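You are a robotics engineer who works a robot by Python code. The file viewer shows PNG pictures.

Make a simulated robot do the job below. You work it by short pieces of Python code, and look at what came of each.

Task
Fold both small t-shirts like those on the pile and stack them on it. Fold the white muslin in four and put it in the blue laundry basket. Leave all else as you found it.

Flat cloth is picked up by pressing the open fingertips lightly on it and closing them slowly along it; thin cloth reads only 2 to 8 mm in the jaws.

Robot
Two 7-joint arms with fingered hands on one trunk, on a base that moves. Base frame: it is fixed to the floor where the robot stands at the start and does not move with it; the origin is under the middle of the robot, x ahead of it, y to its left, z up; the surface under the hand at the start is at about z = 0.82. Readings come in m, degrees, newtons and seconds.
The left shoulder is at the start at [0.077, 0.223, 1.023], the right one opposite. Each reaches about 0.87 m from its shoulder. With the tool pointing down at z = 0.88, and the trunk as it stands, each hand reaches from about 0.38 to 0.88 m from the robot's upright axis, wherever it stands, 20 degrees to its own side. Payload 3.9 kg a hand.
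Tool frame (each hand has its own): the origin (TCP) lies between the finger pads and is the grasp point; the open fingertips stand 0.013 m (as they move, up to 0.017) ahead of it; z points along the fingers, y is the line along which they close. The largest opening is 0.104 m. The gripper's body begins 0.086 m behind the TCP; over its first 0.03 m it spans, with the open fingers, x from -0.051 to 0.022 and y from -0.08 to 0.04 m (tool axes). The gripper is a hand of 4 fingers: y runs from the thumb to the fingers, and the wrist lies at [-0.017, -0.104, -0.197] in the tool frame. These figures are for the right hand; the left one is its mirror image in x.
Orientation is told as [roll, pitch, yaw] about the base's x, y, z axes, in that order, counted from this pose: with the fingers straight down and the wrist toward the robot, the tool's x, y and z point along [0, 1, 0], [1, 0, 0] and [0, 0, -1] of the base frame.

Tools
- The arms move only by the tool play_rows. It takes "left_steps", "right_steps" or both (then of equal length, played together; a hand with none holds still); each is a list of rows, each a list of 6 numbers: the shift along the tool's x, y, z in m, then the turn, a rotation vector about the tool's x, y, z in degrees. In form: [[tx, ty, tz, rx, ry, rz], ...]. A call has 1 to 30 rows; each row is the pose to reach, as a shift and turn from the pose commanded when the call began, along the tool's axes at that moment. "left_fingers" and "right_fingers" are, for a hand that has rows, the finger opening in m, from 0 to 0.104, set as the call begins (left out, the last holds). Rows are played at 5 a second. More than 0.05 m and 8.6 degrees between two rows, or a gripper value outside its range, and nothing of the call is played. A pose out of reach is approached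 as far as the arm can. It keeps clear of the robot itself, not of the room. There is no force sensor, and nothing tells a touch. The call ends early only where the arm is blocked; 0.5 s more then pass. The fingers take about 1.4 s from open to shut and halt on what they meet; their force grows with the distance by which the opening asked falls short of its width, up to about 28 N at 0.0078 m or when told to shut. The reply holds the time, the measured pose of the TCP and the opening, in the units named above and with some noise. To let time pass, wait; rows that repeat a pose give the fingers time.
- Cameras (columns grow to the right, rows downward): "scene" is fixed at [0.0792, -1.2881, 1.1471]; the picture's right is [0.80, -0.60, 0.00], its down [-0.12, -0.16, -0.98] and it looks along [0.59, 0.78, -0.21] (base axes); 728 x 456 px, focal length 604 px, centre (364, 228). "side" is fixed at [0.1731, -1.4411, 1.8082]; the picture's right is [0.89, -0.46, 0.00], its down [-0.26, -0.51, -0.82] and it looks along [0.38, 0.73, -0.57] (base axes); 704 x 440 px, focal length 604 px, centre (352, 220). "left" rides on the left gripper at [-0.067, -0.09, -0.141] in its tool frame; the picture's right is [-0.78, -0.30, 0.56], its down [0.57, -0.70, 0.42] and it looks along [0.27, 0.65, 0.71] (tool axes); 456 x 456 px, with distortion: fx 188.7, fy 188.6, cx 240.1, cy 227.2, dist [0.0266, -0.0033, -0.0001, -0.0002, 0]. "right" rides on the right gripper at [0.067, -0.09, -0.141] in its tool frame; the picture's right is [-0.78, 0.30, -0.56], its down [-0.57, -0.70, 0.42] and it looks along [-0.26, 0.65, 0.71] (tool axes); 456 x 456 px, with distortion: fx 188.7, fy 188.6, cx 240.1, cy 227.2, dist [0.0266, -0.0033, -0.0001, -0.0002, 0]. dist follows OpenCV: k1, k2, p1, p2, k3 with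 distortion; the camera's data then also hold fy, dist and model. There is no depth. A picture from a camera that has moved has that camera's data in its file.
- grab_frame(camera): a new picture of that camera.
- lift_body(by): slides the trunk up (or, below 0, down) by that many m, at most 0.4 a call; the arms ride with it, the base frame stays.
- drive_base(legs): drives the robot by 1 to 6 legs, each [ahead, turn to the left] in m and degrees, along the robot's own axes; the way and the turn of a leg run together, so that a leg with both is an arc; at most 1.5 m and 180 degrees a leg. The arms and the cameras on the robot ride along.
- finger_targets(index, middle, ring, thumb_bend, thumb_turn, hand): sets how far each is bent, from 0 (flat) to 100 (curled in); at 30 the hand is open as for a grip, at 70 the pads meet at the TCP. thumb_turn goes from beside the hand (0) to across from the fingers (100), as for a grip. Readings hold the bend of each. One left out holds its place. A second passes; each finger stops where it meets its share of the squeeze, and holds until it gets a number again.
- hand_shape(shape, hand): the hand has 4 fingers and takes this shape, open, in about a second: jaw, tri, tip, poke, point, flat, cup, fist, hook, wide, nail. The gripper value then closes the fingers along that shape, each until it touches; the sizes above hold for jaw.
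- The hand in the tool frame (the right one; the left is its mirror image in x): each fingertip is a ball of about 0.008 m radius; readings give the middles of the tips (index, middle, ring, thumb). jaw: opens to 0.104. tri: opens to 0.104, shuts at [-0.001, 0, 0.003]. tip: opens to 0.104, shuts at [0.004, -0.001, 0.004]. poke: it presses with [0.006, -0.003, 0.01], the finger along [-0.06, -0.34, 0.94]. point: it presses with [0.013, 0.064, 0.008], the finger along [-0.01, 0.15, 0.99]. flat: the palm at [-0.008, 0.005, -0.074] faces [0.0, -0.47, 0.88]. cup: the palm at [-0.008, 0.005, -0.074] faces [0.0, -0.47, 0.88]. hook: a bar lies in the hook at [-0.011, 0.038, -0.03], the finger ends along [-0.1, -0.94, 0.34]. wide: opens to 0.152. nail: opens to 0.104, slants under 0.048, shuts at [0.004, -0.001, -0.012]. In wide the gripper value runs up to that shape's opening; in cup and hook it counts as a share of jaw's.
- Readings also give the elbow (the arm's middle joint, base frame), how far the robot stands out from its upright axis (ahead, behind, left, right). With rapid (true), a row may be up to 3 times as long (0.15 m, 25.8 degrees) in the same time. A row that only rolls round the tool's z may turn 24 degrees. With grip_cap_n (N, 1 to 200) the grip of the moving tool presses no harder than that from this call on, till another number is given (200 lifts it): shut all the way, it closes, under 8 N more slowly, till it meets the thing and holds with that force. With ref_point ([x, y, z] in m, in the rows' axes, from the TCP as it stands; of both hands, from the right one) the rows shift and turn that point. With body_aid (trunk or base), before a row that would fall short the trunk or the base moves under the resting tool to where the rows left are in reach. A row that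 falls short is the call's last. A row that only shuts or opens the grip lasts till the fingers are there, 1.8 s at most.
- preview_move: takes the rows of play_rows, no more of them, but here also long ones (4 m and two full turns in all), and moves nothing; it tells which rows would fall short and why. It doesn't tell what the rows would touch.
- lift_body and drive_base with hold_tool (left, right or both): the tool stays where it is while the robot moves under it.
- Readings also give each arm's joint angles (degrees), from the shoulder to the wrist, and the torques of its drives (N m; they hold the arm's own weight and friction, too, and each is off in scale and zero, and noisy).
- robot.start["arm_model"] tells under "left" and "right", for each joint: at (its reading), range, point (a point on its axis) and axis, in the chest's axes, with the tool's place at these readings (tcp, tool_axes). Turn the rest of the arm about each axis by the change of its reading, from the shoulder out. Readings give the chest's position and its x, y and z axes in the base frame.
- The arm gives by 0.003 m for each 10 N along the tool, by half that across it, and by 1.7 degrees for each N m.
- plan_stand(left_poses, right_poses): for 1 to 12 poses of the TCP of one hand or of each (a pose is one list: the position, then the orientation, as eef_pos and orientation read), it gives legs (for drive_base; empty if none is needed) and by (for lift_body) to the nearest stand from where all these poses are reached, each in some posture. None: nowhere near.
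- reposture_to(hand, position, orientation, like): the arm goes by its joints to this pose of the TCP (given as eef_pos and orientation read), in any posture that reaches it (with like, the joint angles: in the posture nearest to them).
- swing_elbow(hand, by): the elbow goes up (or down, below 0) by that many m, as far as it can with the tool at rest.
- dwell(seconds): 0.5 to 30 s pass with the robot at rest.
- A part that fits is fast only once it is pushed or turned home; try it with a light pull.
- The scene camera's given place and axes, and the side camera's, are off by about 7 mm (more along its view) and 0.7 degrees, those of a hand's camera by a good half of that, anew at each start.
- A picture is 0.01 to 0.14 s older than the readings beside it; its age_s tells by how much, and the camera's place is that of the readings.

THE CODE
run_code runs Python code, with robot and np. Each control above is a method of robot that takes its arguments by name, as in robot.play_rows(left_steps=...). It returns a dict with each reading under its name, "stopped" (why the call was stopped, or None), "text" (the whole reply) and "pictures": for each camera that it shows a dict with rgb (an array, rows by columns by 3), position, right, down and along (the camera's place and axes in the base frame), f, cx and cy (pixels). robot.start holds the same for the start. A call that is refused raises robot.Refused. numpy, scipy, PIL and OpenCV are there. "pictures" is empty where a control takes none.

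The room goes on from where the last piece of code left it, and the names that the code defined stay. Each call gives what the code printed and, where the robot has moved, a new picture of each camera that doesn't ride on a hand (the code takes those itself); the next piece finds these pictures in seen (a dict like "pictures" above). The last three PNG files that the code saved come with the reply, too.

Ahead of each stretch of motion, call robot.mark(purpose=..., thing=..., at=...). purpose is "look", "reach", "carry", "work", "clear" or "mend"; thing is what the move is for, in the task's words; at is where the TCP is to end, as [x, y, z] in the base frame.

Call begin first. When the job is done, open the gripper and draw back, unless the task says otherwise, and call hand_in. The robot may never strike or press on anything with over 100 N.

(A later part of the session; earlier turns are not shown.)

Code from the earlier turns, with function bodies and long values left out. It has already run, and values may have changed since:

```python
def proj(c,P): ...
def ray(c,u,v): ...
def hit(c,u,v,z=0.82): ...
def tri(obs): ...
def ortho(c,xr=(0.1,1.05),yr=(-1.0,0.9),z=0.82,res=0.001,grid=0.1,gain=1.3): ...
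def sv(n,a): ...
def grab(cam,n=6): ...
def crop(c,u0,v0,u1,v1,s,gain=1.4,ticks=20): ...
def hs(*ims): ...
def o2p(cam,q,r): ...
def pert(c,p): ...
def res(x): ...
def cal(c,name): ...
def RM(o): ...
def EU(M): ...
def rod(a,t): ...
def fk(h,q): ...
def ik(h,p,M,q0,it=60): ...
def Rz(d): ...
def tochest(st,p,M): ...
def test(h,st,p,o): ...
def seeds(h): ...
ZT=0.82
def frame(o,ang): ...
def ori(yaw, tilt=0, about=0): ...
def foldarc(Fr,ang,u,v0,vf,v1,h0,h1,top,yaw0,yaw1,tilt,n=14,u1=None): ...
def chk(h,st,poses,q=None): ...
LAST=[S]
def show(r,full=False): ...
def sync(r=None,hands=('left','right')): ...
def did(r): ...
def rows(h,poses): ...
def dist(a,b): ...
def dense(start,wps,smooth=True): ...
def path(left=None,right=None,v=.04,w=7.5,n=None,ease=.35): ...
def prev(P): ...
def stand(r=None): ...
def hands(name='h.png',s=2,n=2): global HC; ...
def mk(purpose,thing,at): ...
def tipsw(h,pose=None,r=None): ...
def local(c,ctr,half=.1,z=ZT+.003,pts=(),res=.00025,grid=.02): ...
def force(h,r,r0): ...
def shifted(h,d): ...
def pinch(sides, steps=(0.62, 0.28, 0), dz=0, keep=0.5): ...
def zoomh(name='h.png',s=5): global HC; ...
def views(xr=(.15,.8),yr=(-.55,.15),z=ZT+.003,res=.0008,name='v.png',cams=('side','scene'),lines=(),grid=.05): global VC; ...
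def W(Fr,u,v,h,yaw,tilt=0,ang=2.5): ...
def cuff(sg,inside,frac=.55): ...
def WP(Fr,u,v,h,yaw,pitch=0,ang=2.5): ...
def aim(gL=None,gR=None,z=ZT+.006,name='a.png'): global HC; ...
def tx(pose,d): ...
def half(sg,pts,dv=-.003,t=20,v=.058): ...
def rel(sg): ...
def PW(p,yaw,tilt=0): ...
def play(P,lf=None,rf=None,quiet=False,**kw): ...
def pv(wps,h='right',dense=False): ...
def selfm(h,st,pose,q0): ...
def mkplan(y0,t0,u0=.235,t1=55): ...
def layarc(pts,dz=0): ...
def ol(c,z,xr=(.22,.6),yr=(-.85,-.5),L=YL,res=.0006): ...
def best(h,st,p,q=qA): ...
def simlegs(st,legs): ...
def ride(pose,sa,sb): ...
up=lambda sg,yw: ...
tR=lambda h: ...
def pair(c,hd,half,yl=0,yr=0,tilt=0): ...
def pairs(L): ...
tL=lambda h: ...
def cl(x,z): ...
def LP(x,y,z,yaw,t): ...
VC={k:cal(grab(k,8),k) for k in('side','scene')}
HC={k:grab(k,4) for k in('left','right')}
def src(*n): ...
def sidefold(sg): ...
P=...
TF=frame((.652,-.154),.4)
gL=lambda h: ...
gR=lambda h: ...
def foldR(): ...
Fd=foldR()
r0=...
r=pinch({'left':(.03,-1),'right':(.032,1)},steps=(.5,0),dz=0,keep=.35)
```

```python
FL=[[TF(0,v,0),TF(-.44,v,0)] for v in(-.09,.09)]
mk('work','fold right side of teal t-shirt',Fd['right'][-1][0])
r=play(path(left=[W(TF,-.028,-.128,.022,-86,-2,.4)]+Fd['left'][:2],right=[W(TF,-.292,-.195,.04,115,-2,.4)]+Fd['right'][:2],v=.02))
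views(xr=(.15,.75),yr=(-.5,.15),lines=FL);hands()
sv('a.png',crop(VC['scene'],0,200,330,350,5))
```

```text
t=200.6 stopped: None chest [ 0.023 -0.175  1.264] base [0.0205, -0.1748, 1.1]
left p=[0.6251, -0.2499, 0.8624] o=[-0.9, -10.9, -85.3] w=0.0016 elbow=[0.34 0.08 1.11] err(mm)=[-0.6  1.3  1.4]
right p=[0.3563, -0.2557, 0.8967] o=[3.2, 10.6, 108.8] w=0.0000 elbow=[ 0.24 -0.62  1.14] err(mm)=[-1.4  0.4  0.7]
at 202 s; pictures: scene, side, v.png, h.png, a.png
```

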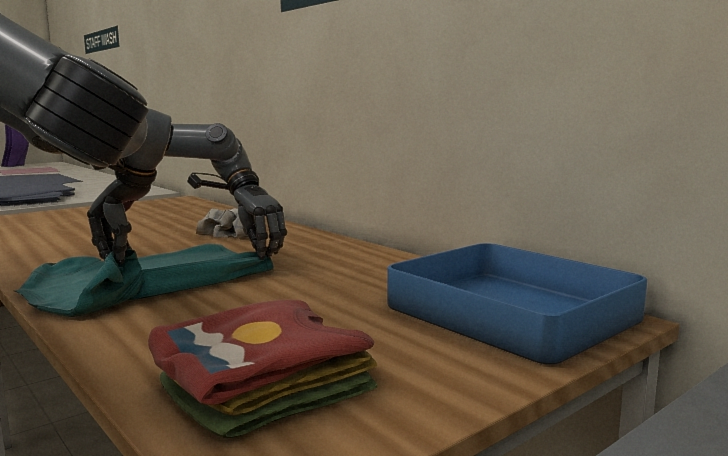

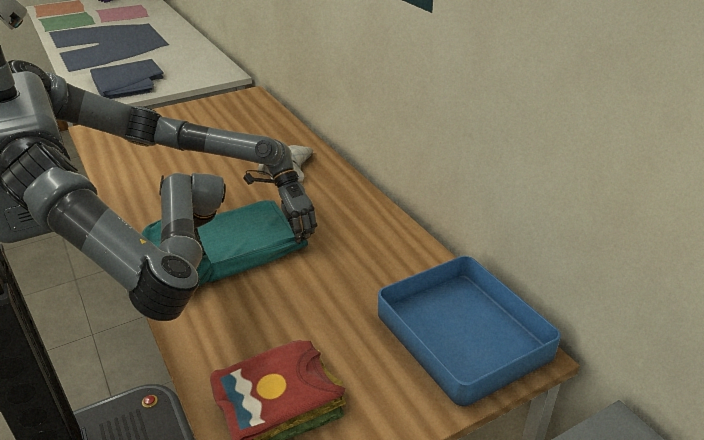

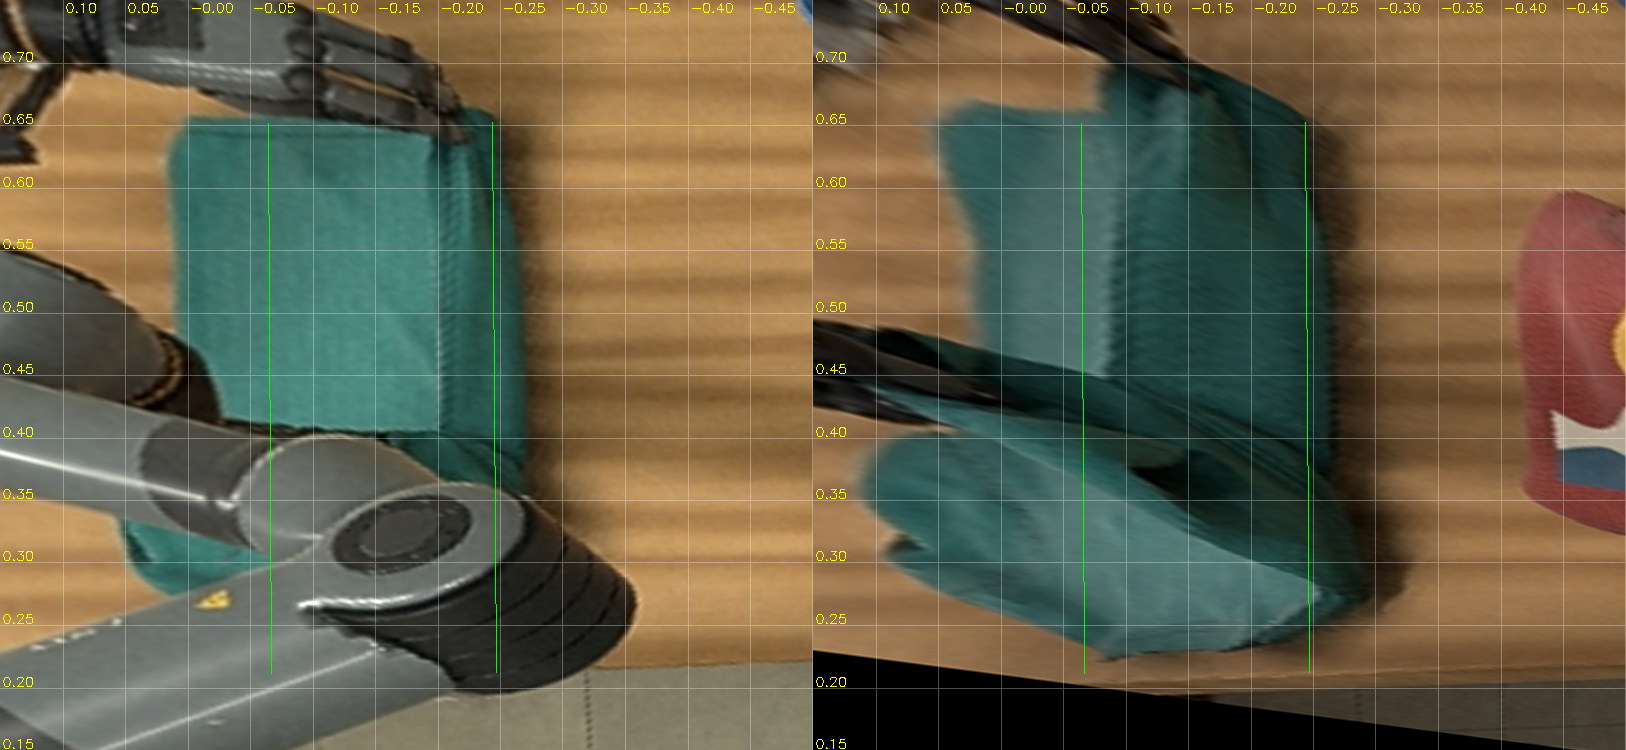

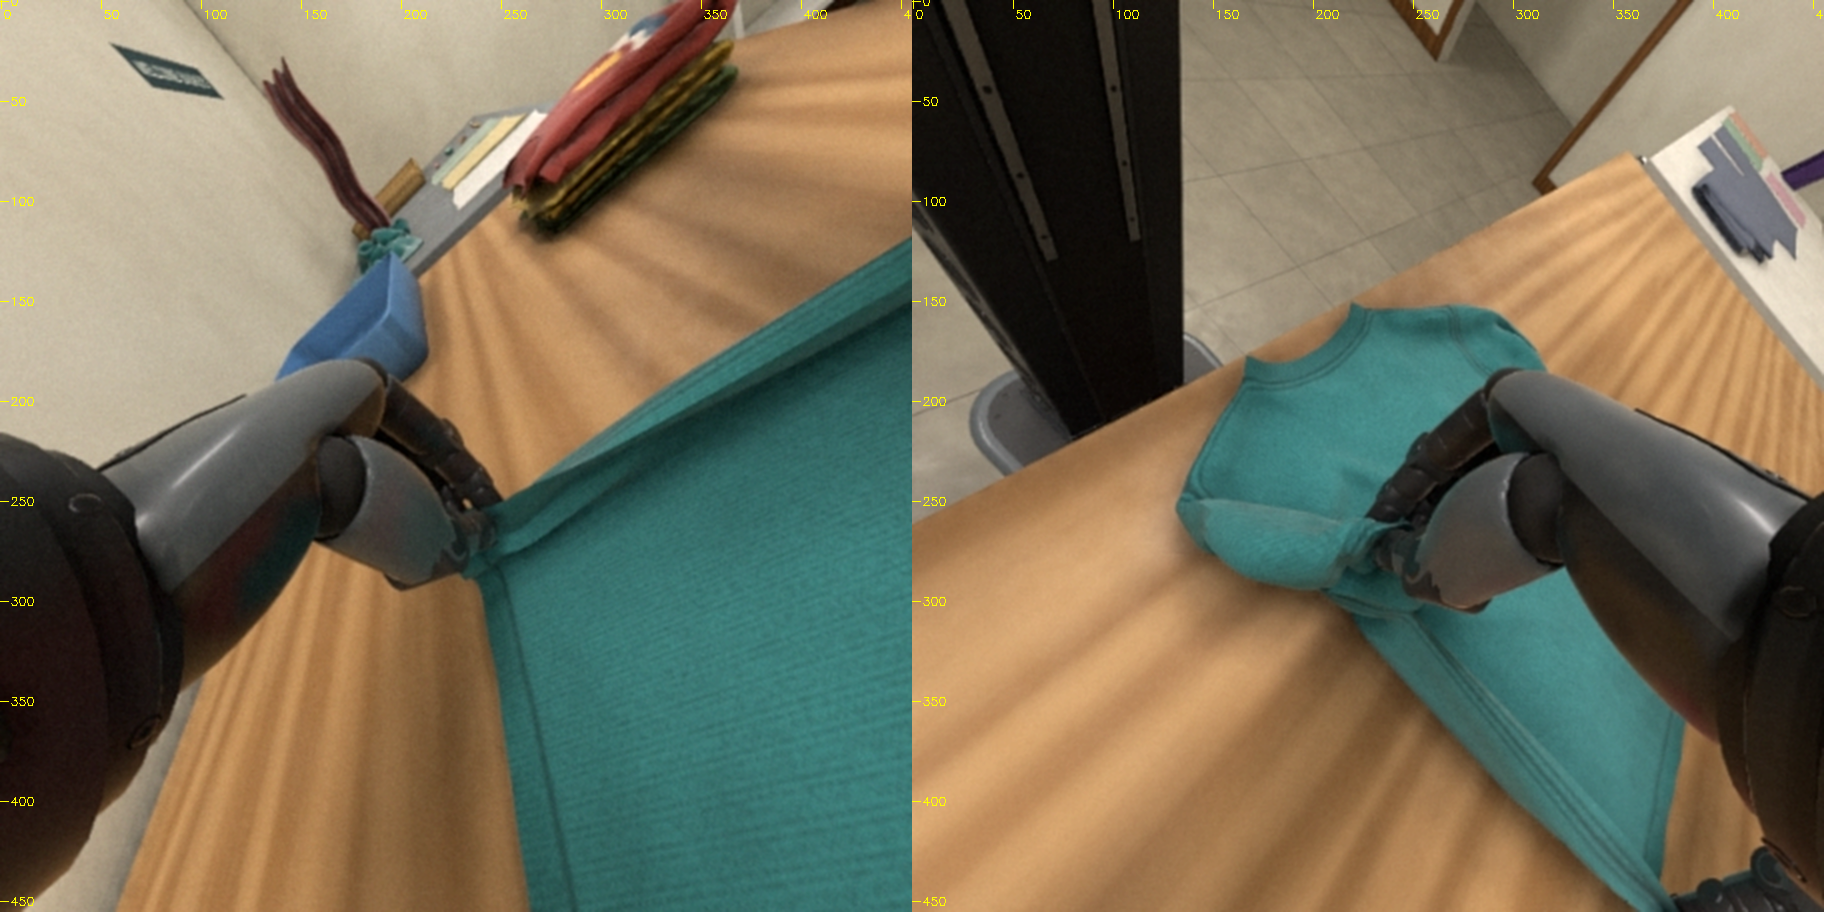

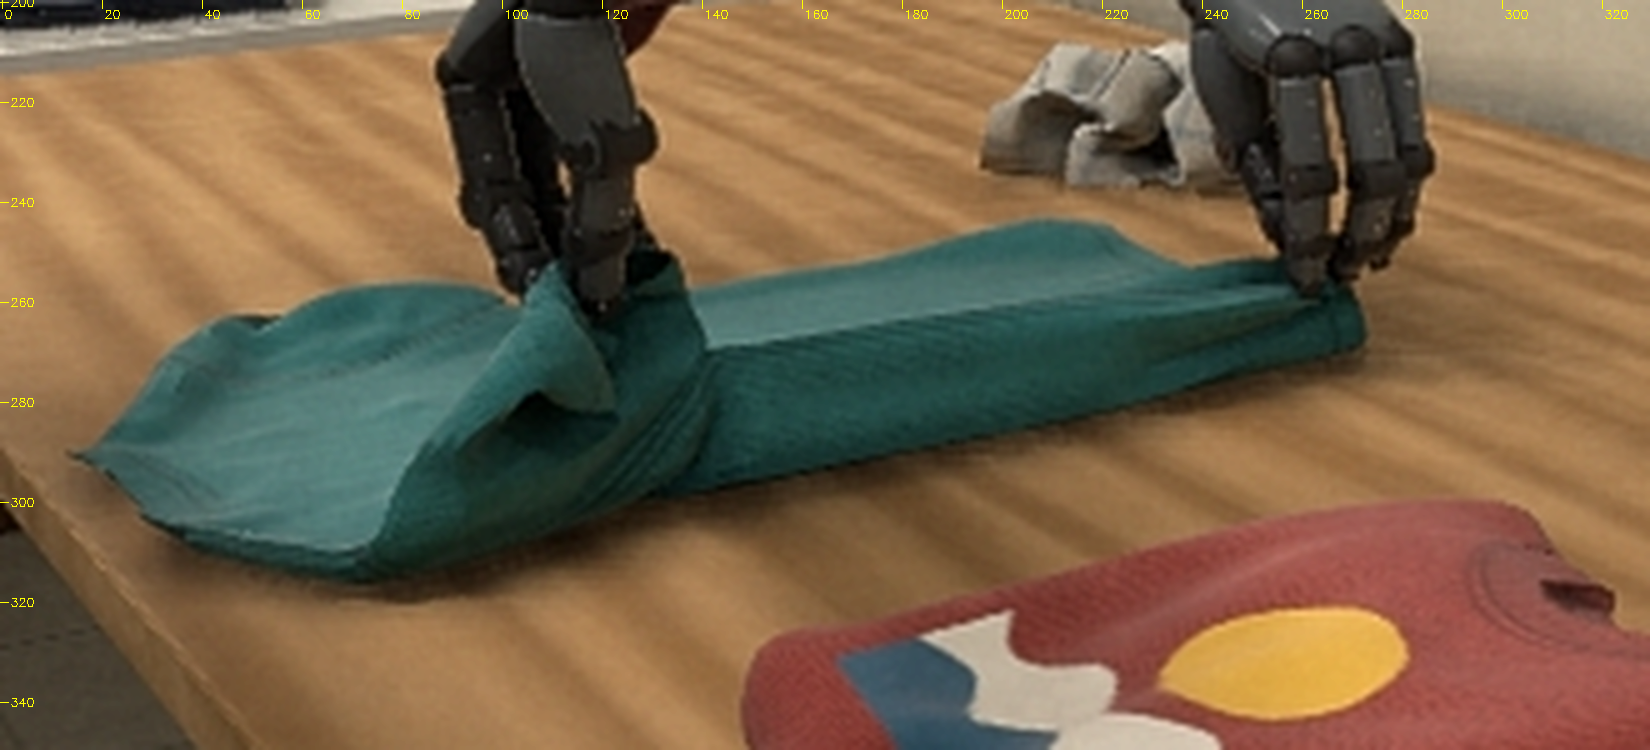

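```python
r=play(path(left=Fd['left'][2:],right=Fd['right'][2:],v=.02))
views(xr=(.15,.75),yr=(-.5,.15),lines=FL,z=ZT+.008);hands()
sv('a.png',hs(*[ol(HC[k],ZT+.008,(.15,.75),(-.4,.1),FL,.0007) for k in HC]))
```

```text
t=205.4 stopped: None chest [ 0.023 -0.175  1.264] base [0.0205, -0.1748, 1.1]
left p=[0.6249, -0.2033, 0.8454] o=[-1.6, -22.0, -85.6] w=0.0016 elbow=[0.32 0.1  1.09] err(mm)=[-0.4  0.9  1.4]
right p=[0.3559, -0.1504, 0.8518] o=[3.9, 21.9, 101.3] w=0.0000 elbow=[ 0.3  -0.51  1.08] err(mm)=[-1.1  0.7 -0.2]
at 206 s; pictures: scene, side, v.png, h.png, a.png
```

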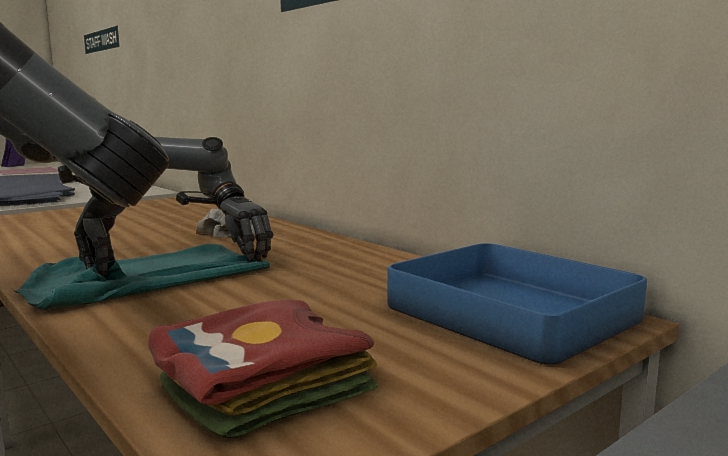

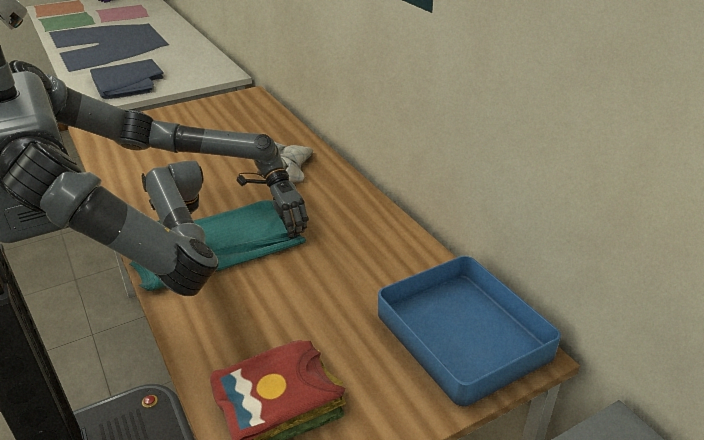

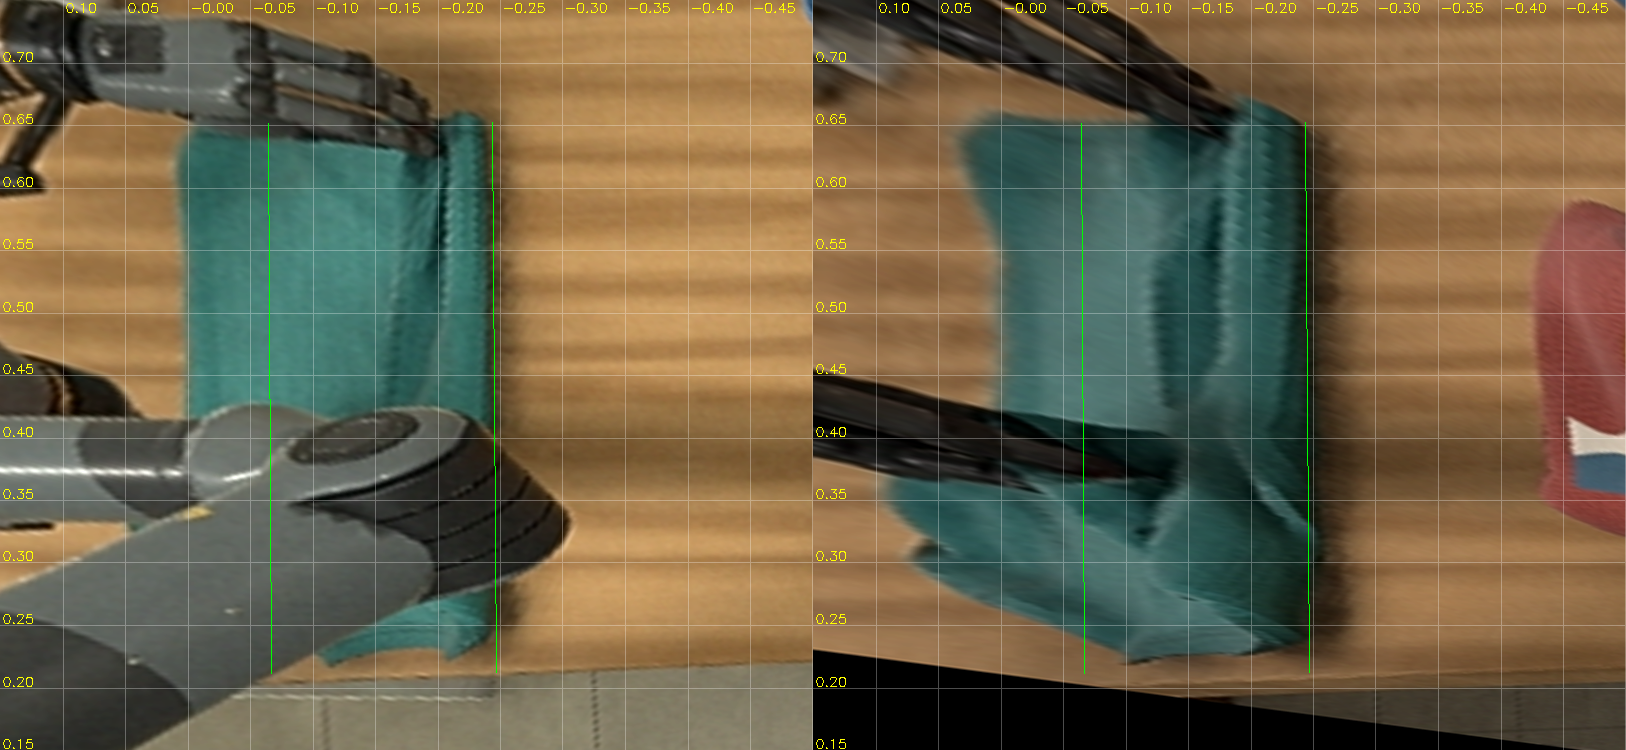

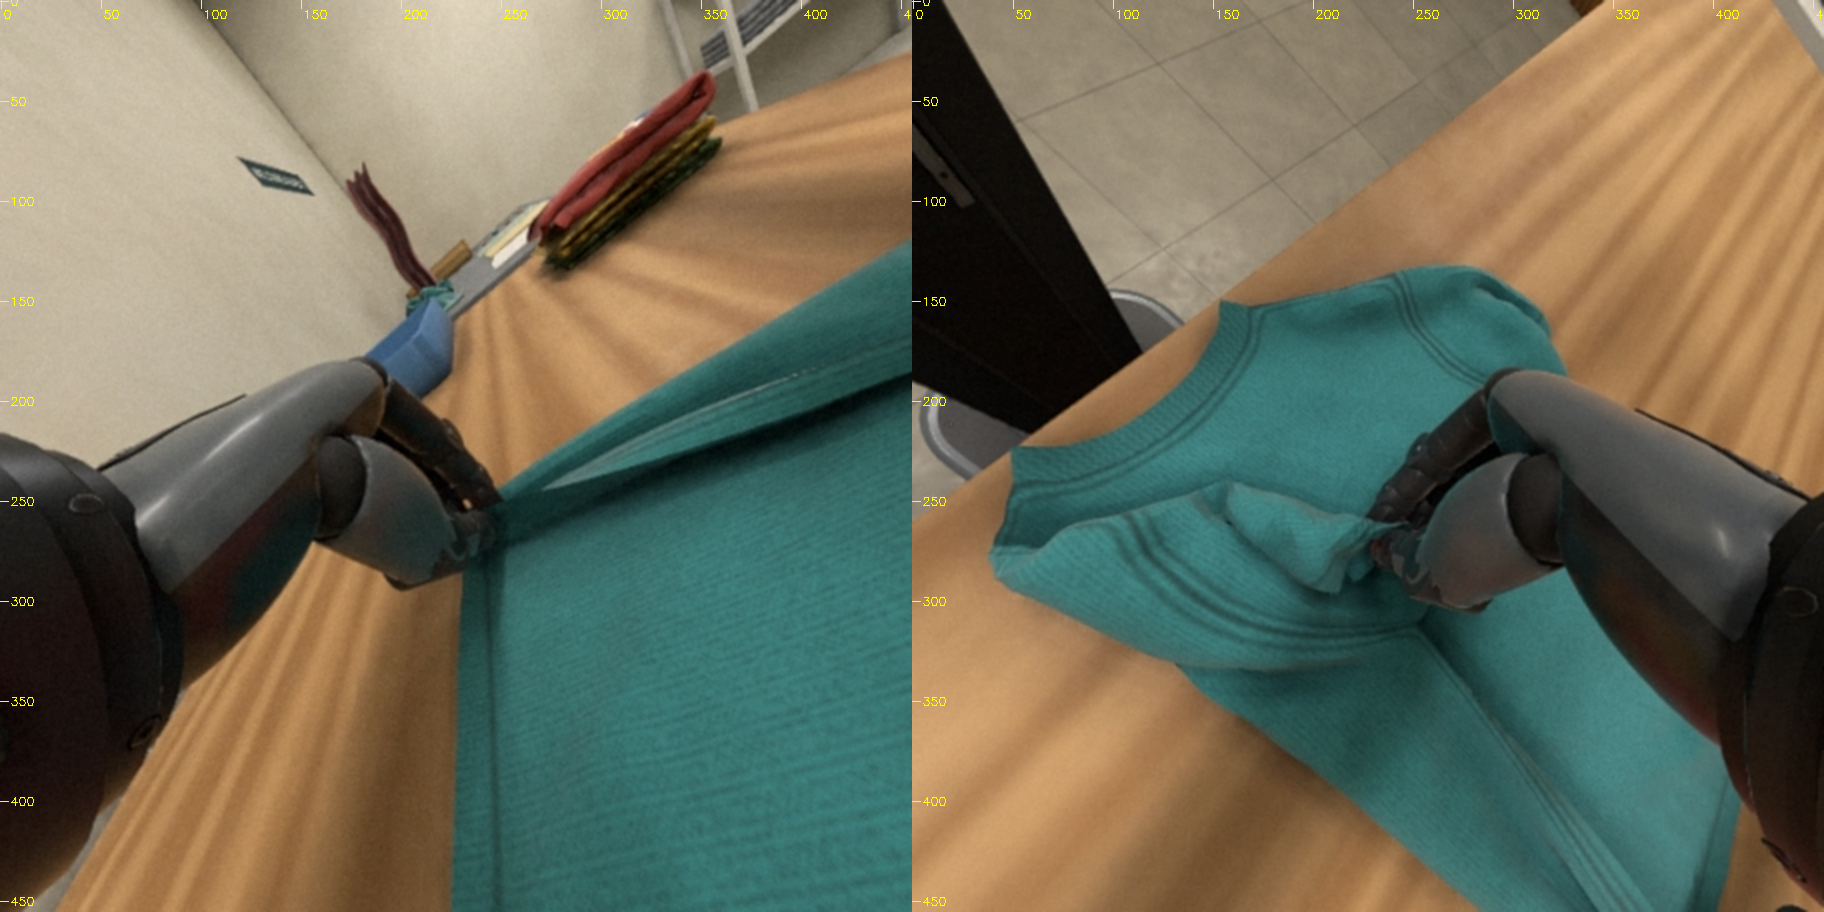

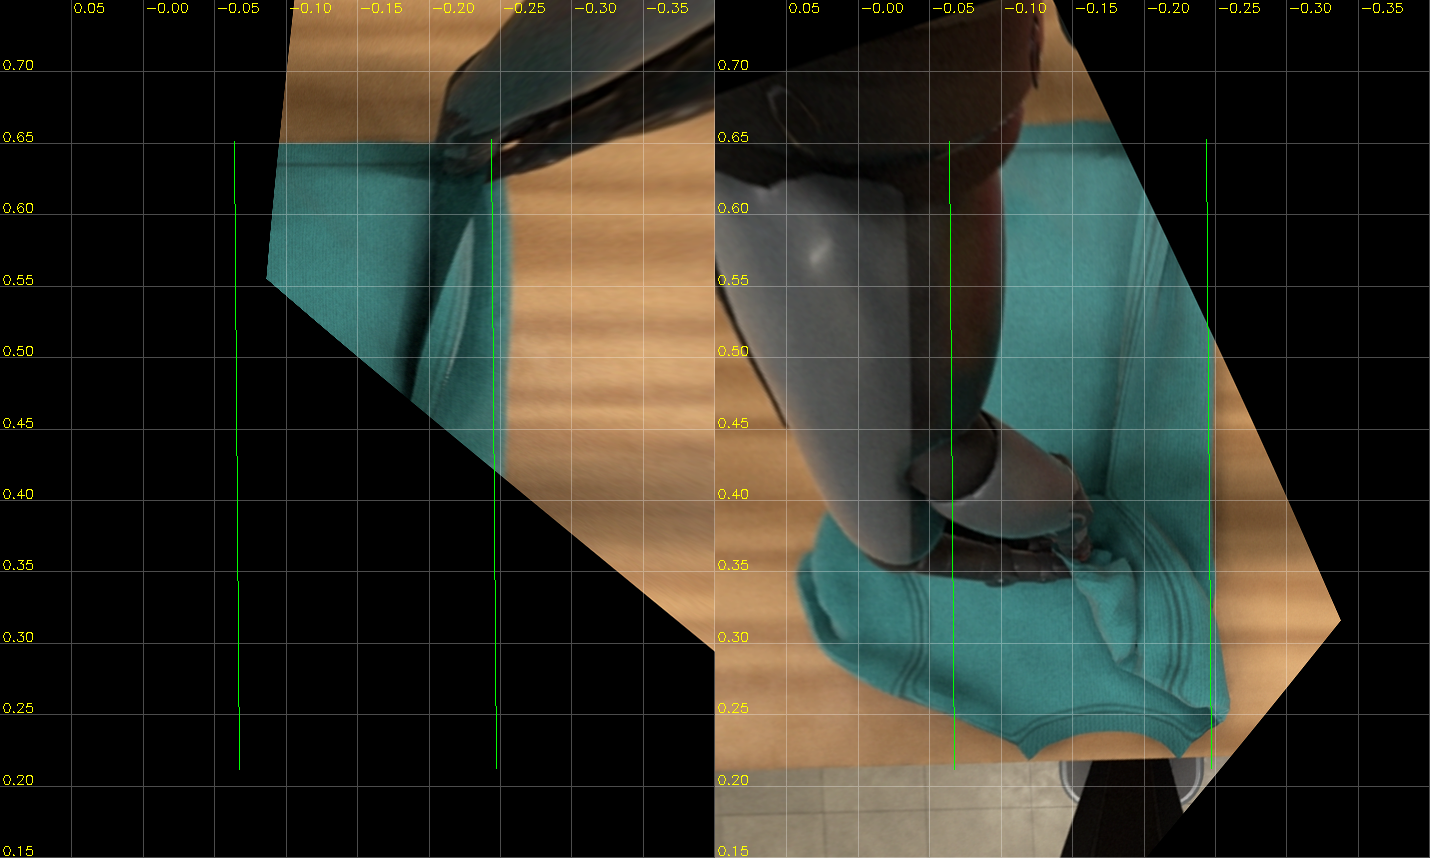

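```python
Lw=[W(TF,-.027,-.03,.028,-86,-12,.4),W(TF,-.027,.005,.029,-86,-2,.4),W(TF,-.03,.03,.06,-86,0,.4),W(TF,-.10,.14,.13,-86,0,.4),W(TF,-.24,.215,.11,-92,0,.4),PW((.345,.035,.895),-95)]
Rw=[W(TF,-.296,.025,.034,100,-12,.4),W(TF,-.297,.055,.033,100,-2,.4),W(TF,-.29,.06,.065,98,0,.4),W(TF,-.22,.0,.12,92,0,.4),W(TF,-.08,.04,.11,87,0,.4),PW((.628,-.02,.88),85)]
P=path(left=Lw,right=Rw,v=.026)
r=prev(P)
if 'every row' in r['text']:
    k=7
    mk('clear','teal t-shirt, right flap',P['right'][k-1][0])
    play({h:x[:k] for h,x in P.items()},lf=.034,rf=.036,quiet=True)
    mk('reach','teal t-shirt, left sleeve and hem corner',Lw[-1][0])
    r=play({h:x[k:] for h,x in P.items()},lf=.034,rf=.03);r0=r
TF=frame((.652,-.153),1.9);FL=[[TF(0,v,0),TF(-.44,v,0)] for v in(-.09,.09)]
views(xr=(.15,.75),yr=(-.5,.15),lines=FL,z=ZT+.008);hands()
sv('a.png',hs(local(HC['left'],(.33,.0),z=ZT+.01),local(HC['right'],(.62,-.02),z=ZT+.012)))
```

```text
preview: every row is in reach
left fingertips at the last pose, as now bent (base frame): [[0.337, 0.029, 0.891], [0.355, 0.029, 0.892], [0.374, 0.031, 0.895], [0.345, 0.041, 0.894]]
right fingertips at the last pose, as now bent (base frame): [[0.621, -0.013, 0.877], [0.639, -0.011, 0.876], [0.656, -0.021, 0.879], [0.629, -0.024, 0.879]]
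t=212.5 stopped: None chest [ 0.023 -0.176  1.263] base [0.0205, -0.1748, 1.1]
left p=[0.3444, 0.0365, 0.8957] o=[0.0, -0.1, -95.0] w=0.0354 elbow=[0.11 0.34 1.23] err(mm)=[-0.6  1.5  0.7]
right p=[0.6273, -0.0188, 0.8802] o=[-0.1, 0.0, 85.2] w=0.0279 elbow=[ 0.37 -0.35  1.14] err(mm)=[-0.7  1.2  0.2]
at 212 s; pictures: scene, side, v.png, h.png, a.png
```

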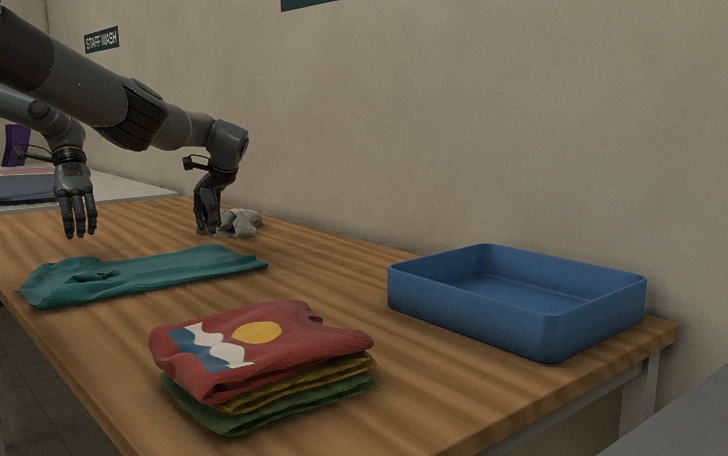

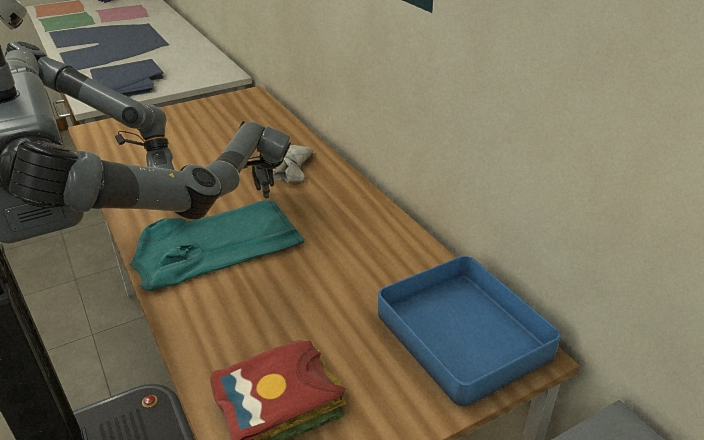

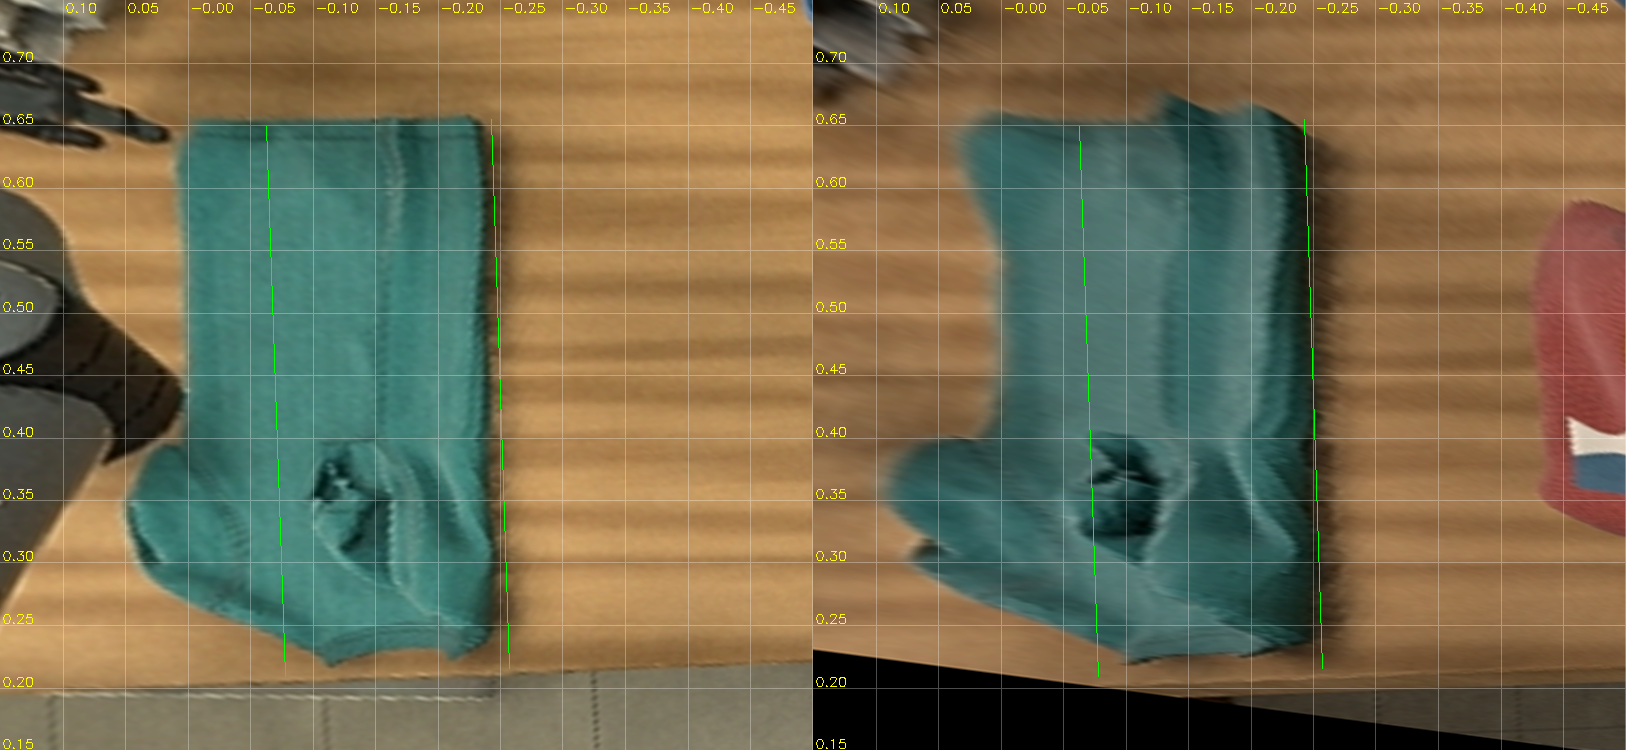

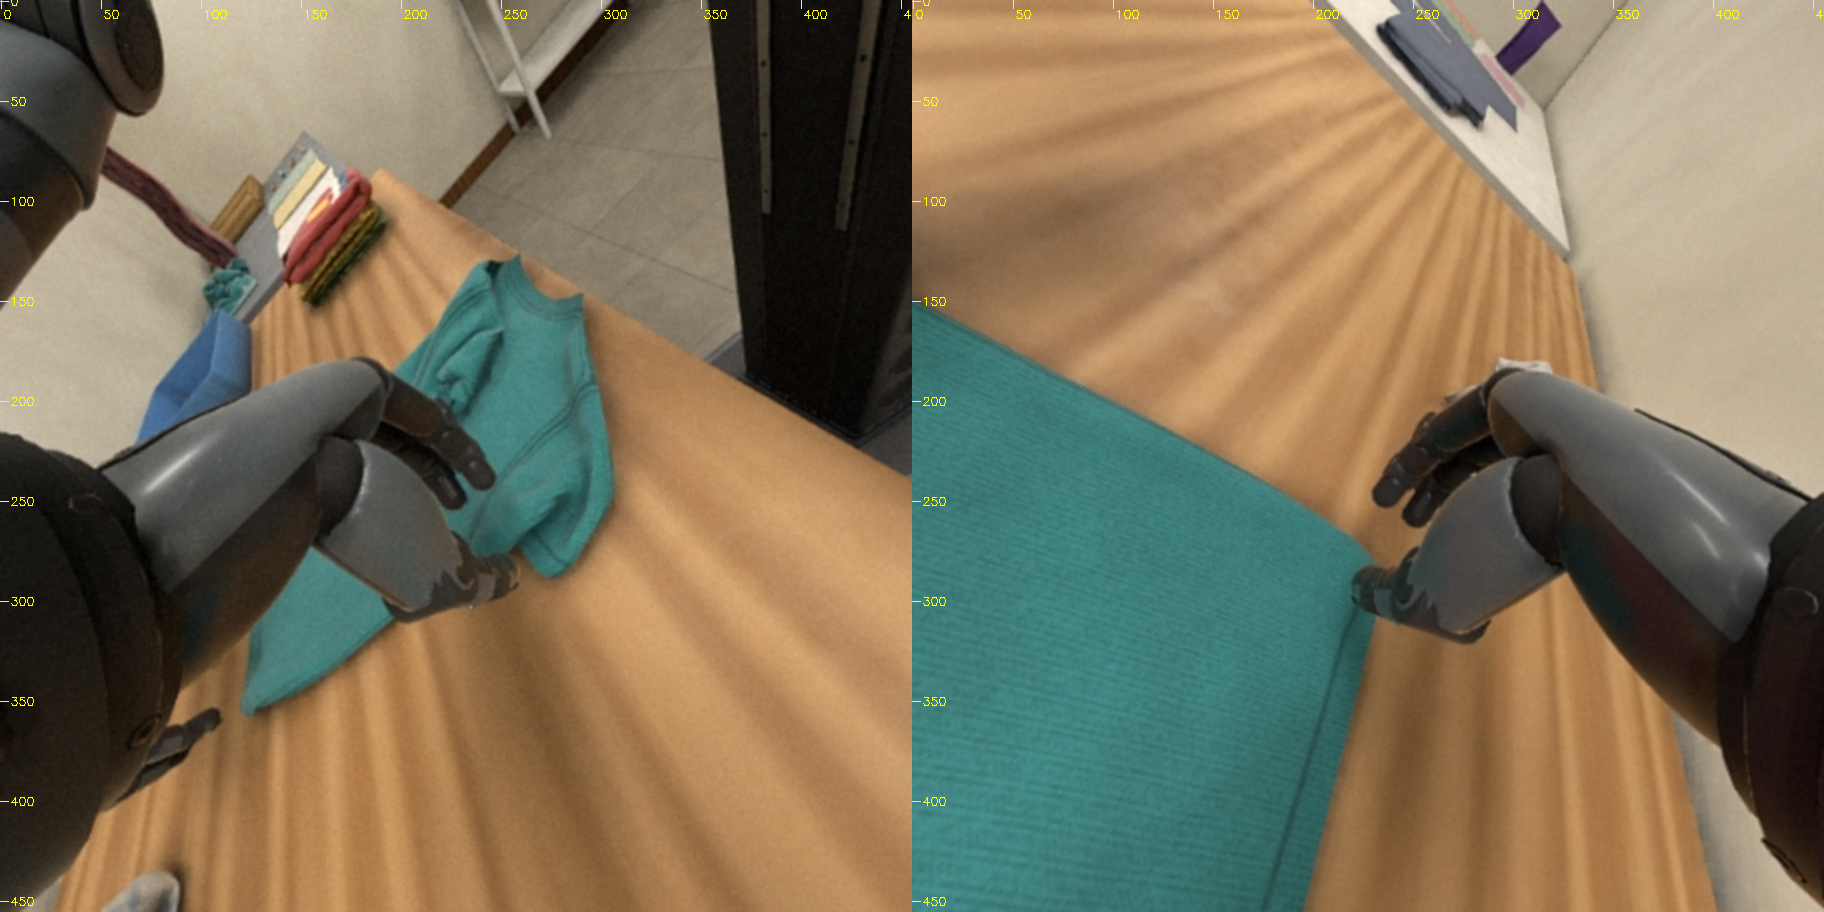

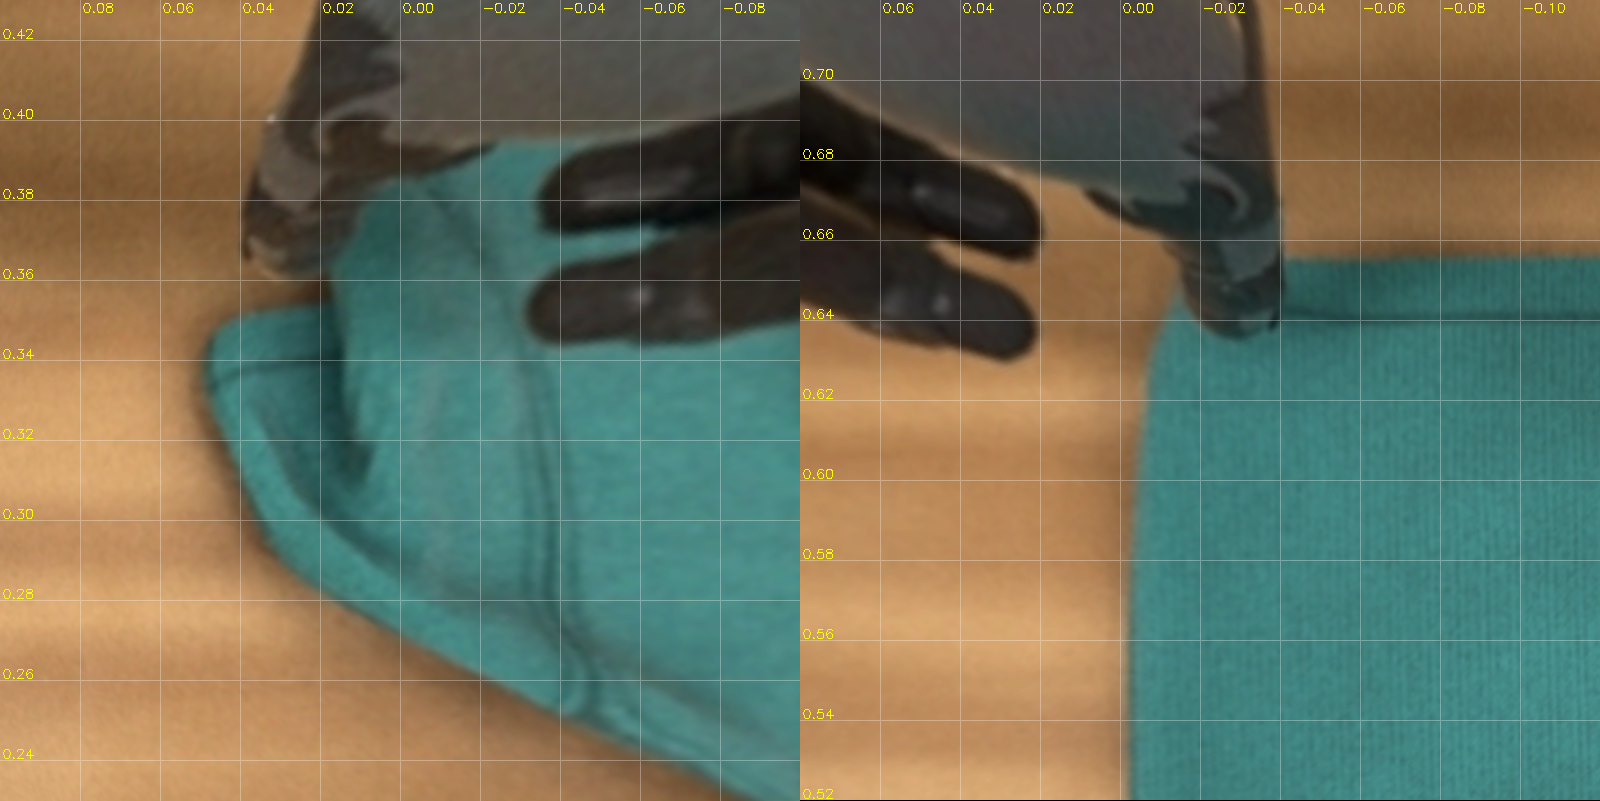

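```python
VC={k:cal(grab(k,8),k) for k in('side','scene')};HC={k:grab(k,6) for k in('left','right')}
sv('z1.png',hs(crop(VC['side'],125,210,235,300,9,1.5,20),crop(HC['left'],190,120,320,240,7,1.5,20)))
sv('z2.png',hs(crop(VC['scene'],10,240,170,320,10,1.9,20)))
```

```text
at 212 s; pictures: z1.png, z2.png
```

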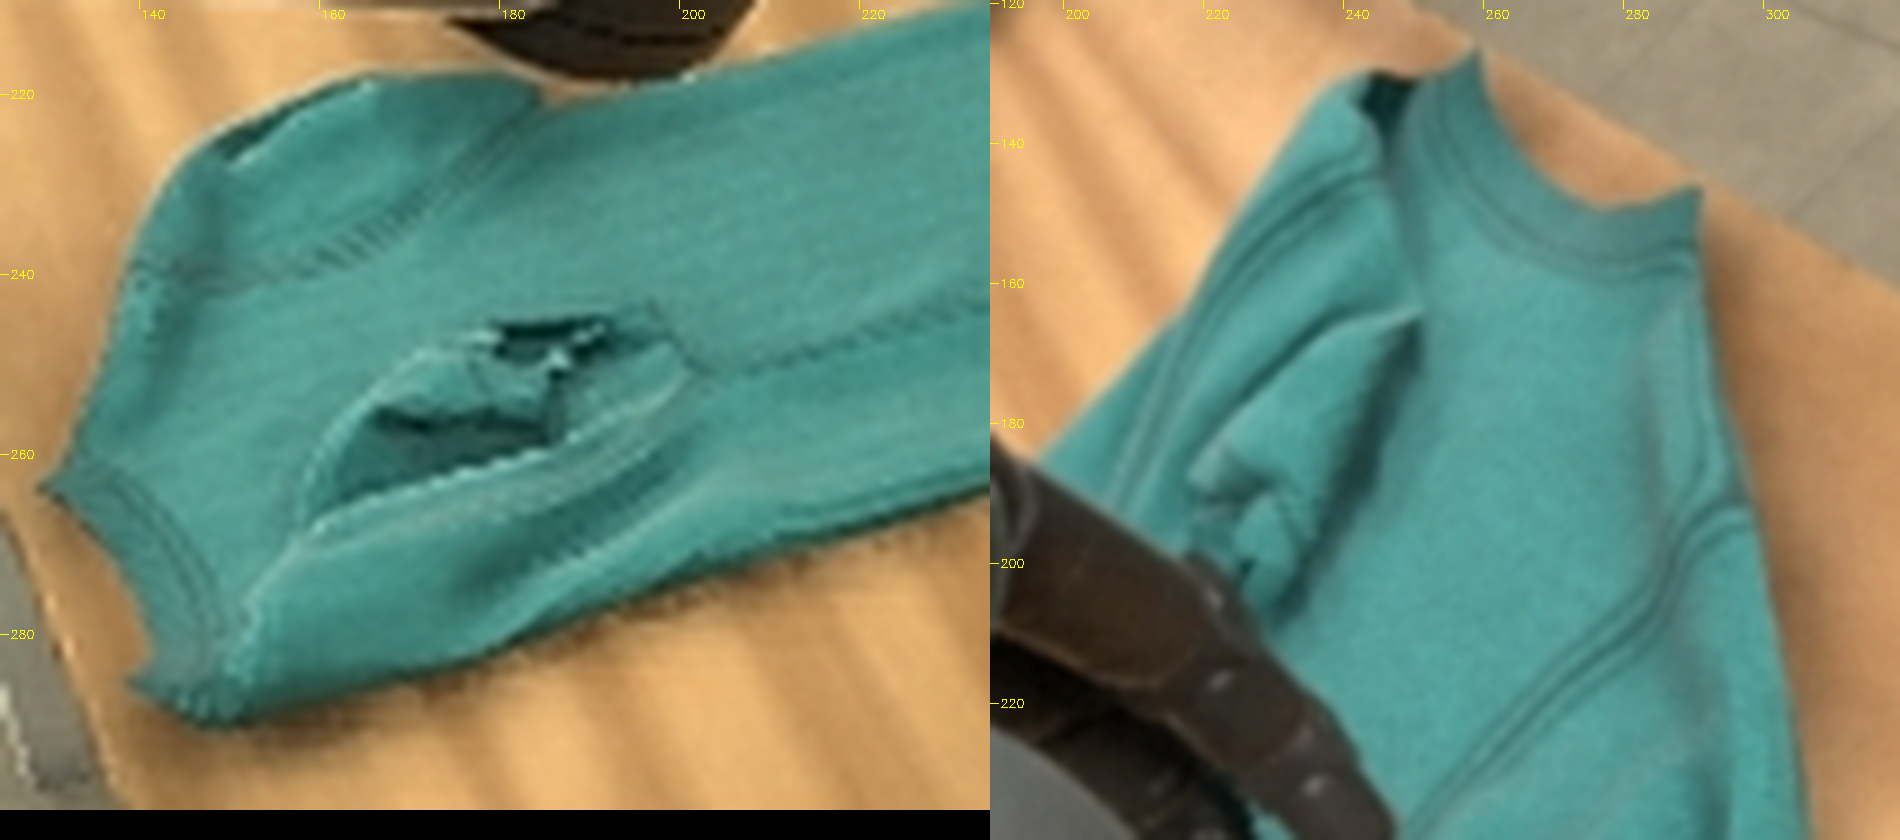

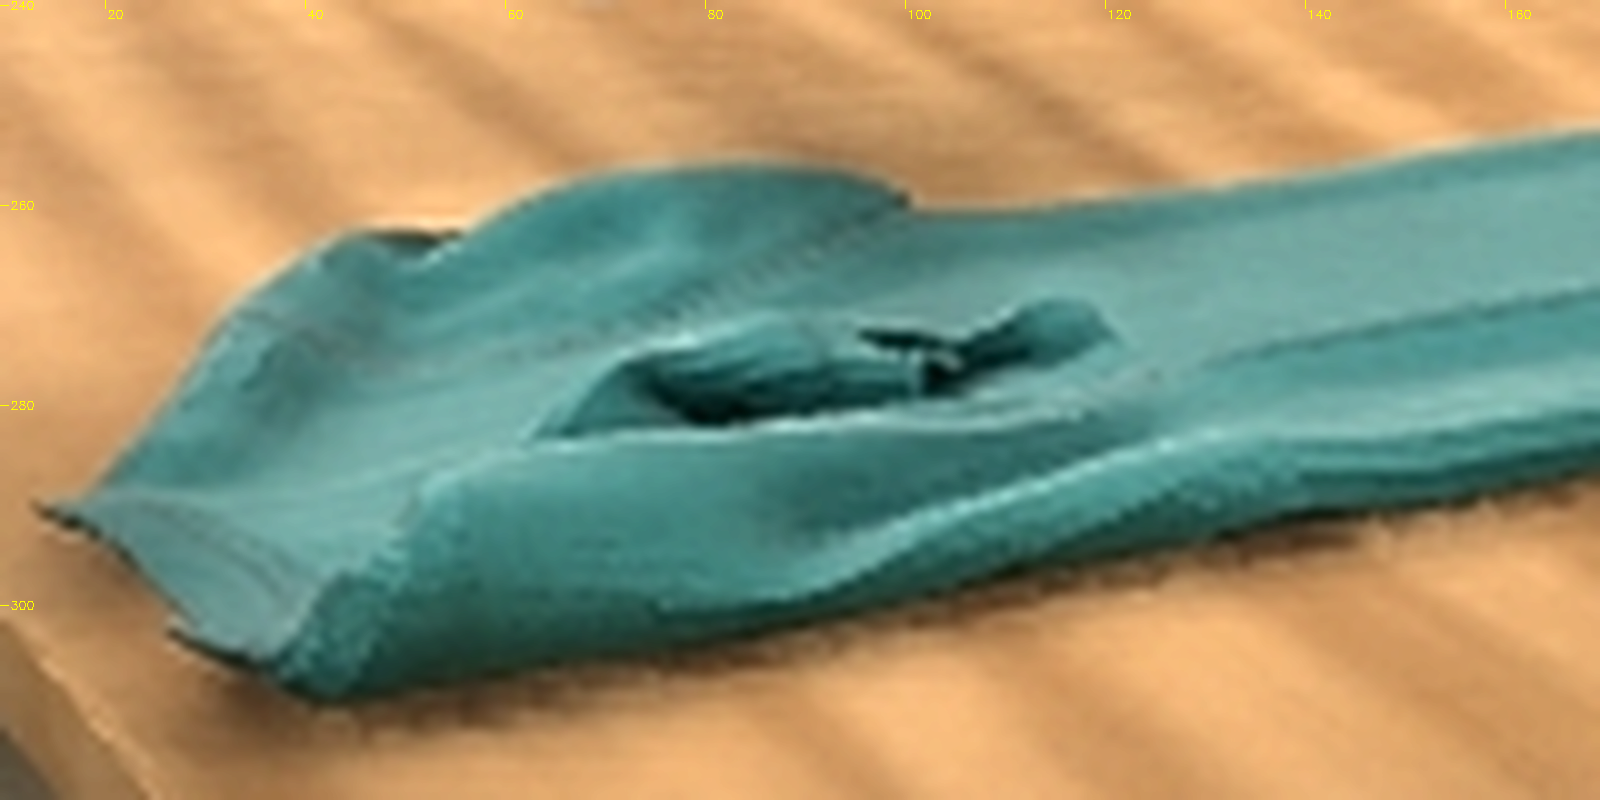

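```python
gL=lambda h:PW((.336,.040,ZT+h),-82); gR=lambda h:PW((.628,-.021,ZT+h),86)
a=[PW((.335,-.08,.895),-90),PW((.328,-.175,.872),-86),PW((.326,-.185,.8445),-86)]
b=[PW((.326,-.14,.843),-86),PW((.326,-.085,.8415),-86),PW((.326,-.045,.842),-86),PW((.33,-.01,.875),-85),gL(.05)]
r=prev({'left':a+b})
if 'every row' in r['text']:
    mk('mend','curled right sleeve of teal t-shirt',b[2][0])
    play(path(left=a,v=.035),quiet=True)
    r=play(path(left=b,v=.018),lf=.024);r0=r
views(xr=(.15,.75),yr=(-.5,.15),lines=FL,z=ZT+.008);aim(gL(.011),gR(.012),z=ZT+.008)
sv('z2.png',hs(crop(VC['scene'],10,240,170,320,7,1.9,20),crop(HC['left'],190,120,320,240,6,1.5,20)))
```

```text
preview: every row is in reach
left fingertips at the last pose, as now bent (base frame): [[0.33, 0.017, 0.866], [0.35, 0.018, 0.866], [0.371, 0.021, 0.87], [0.332, 0.067, 0.867]]
t=217.8 stopped: None chest [ 0.023 -0.175  1.263] base [0.0205, -0.1748, 1.1]
left p=[0.3351, 0.0415, 0.8704] o=[0.1, 0.0, -82.0] w=0.0230 elbow=[0.11 0.34 1.26] err(mm)=[-0.9  1.5  0.4]
right p=[0.6272, -0.0188, 0.88] o=[-0.2, -0.1, 85.2] w=0.0279 elbow=[ 0.37 -0.35  1.14] err(mm)=[-0.8  1.2 -0. ]
at 218 s; pictures: scene, side, v.png, a.png, z2.png
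```

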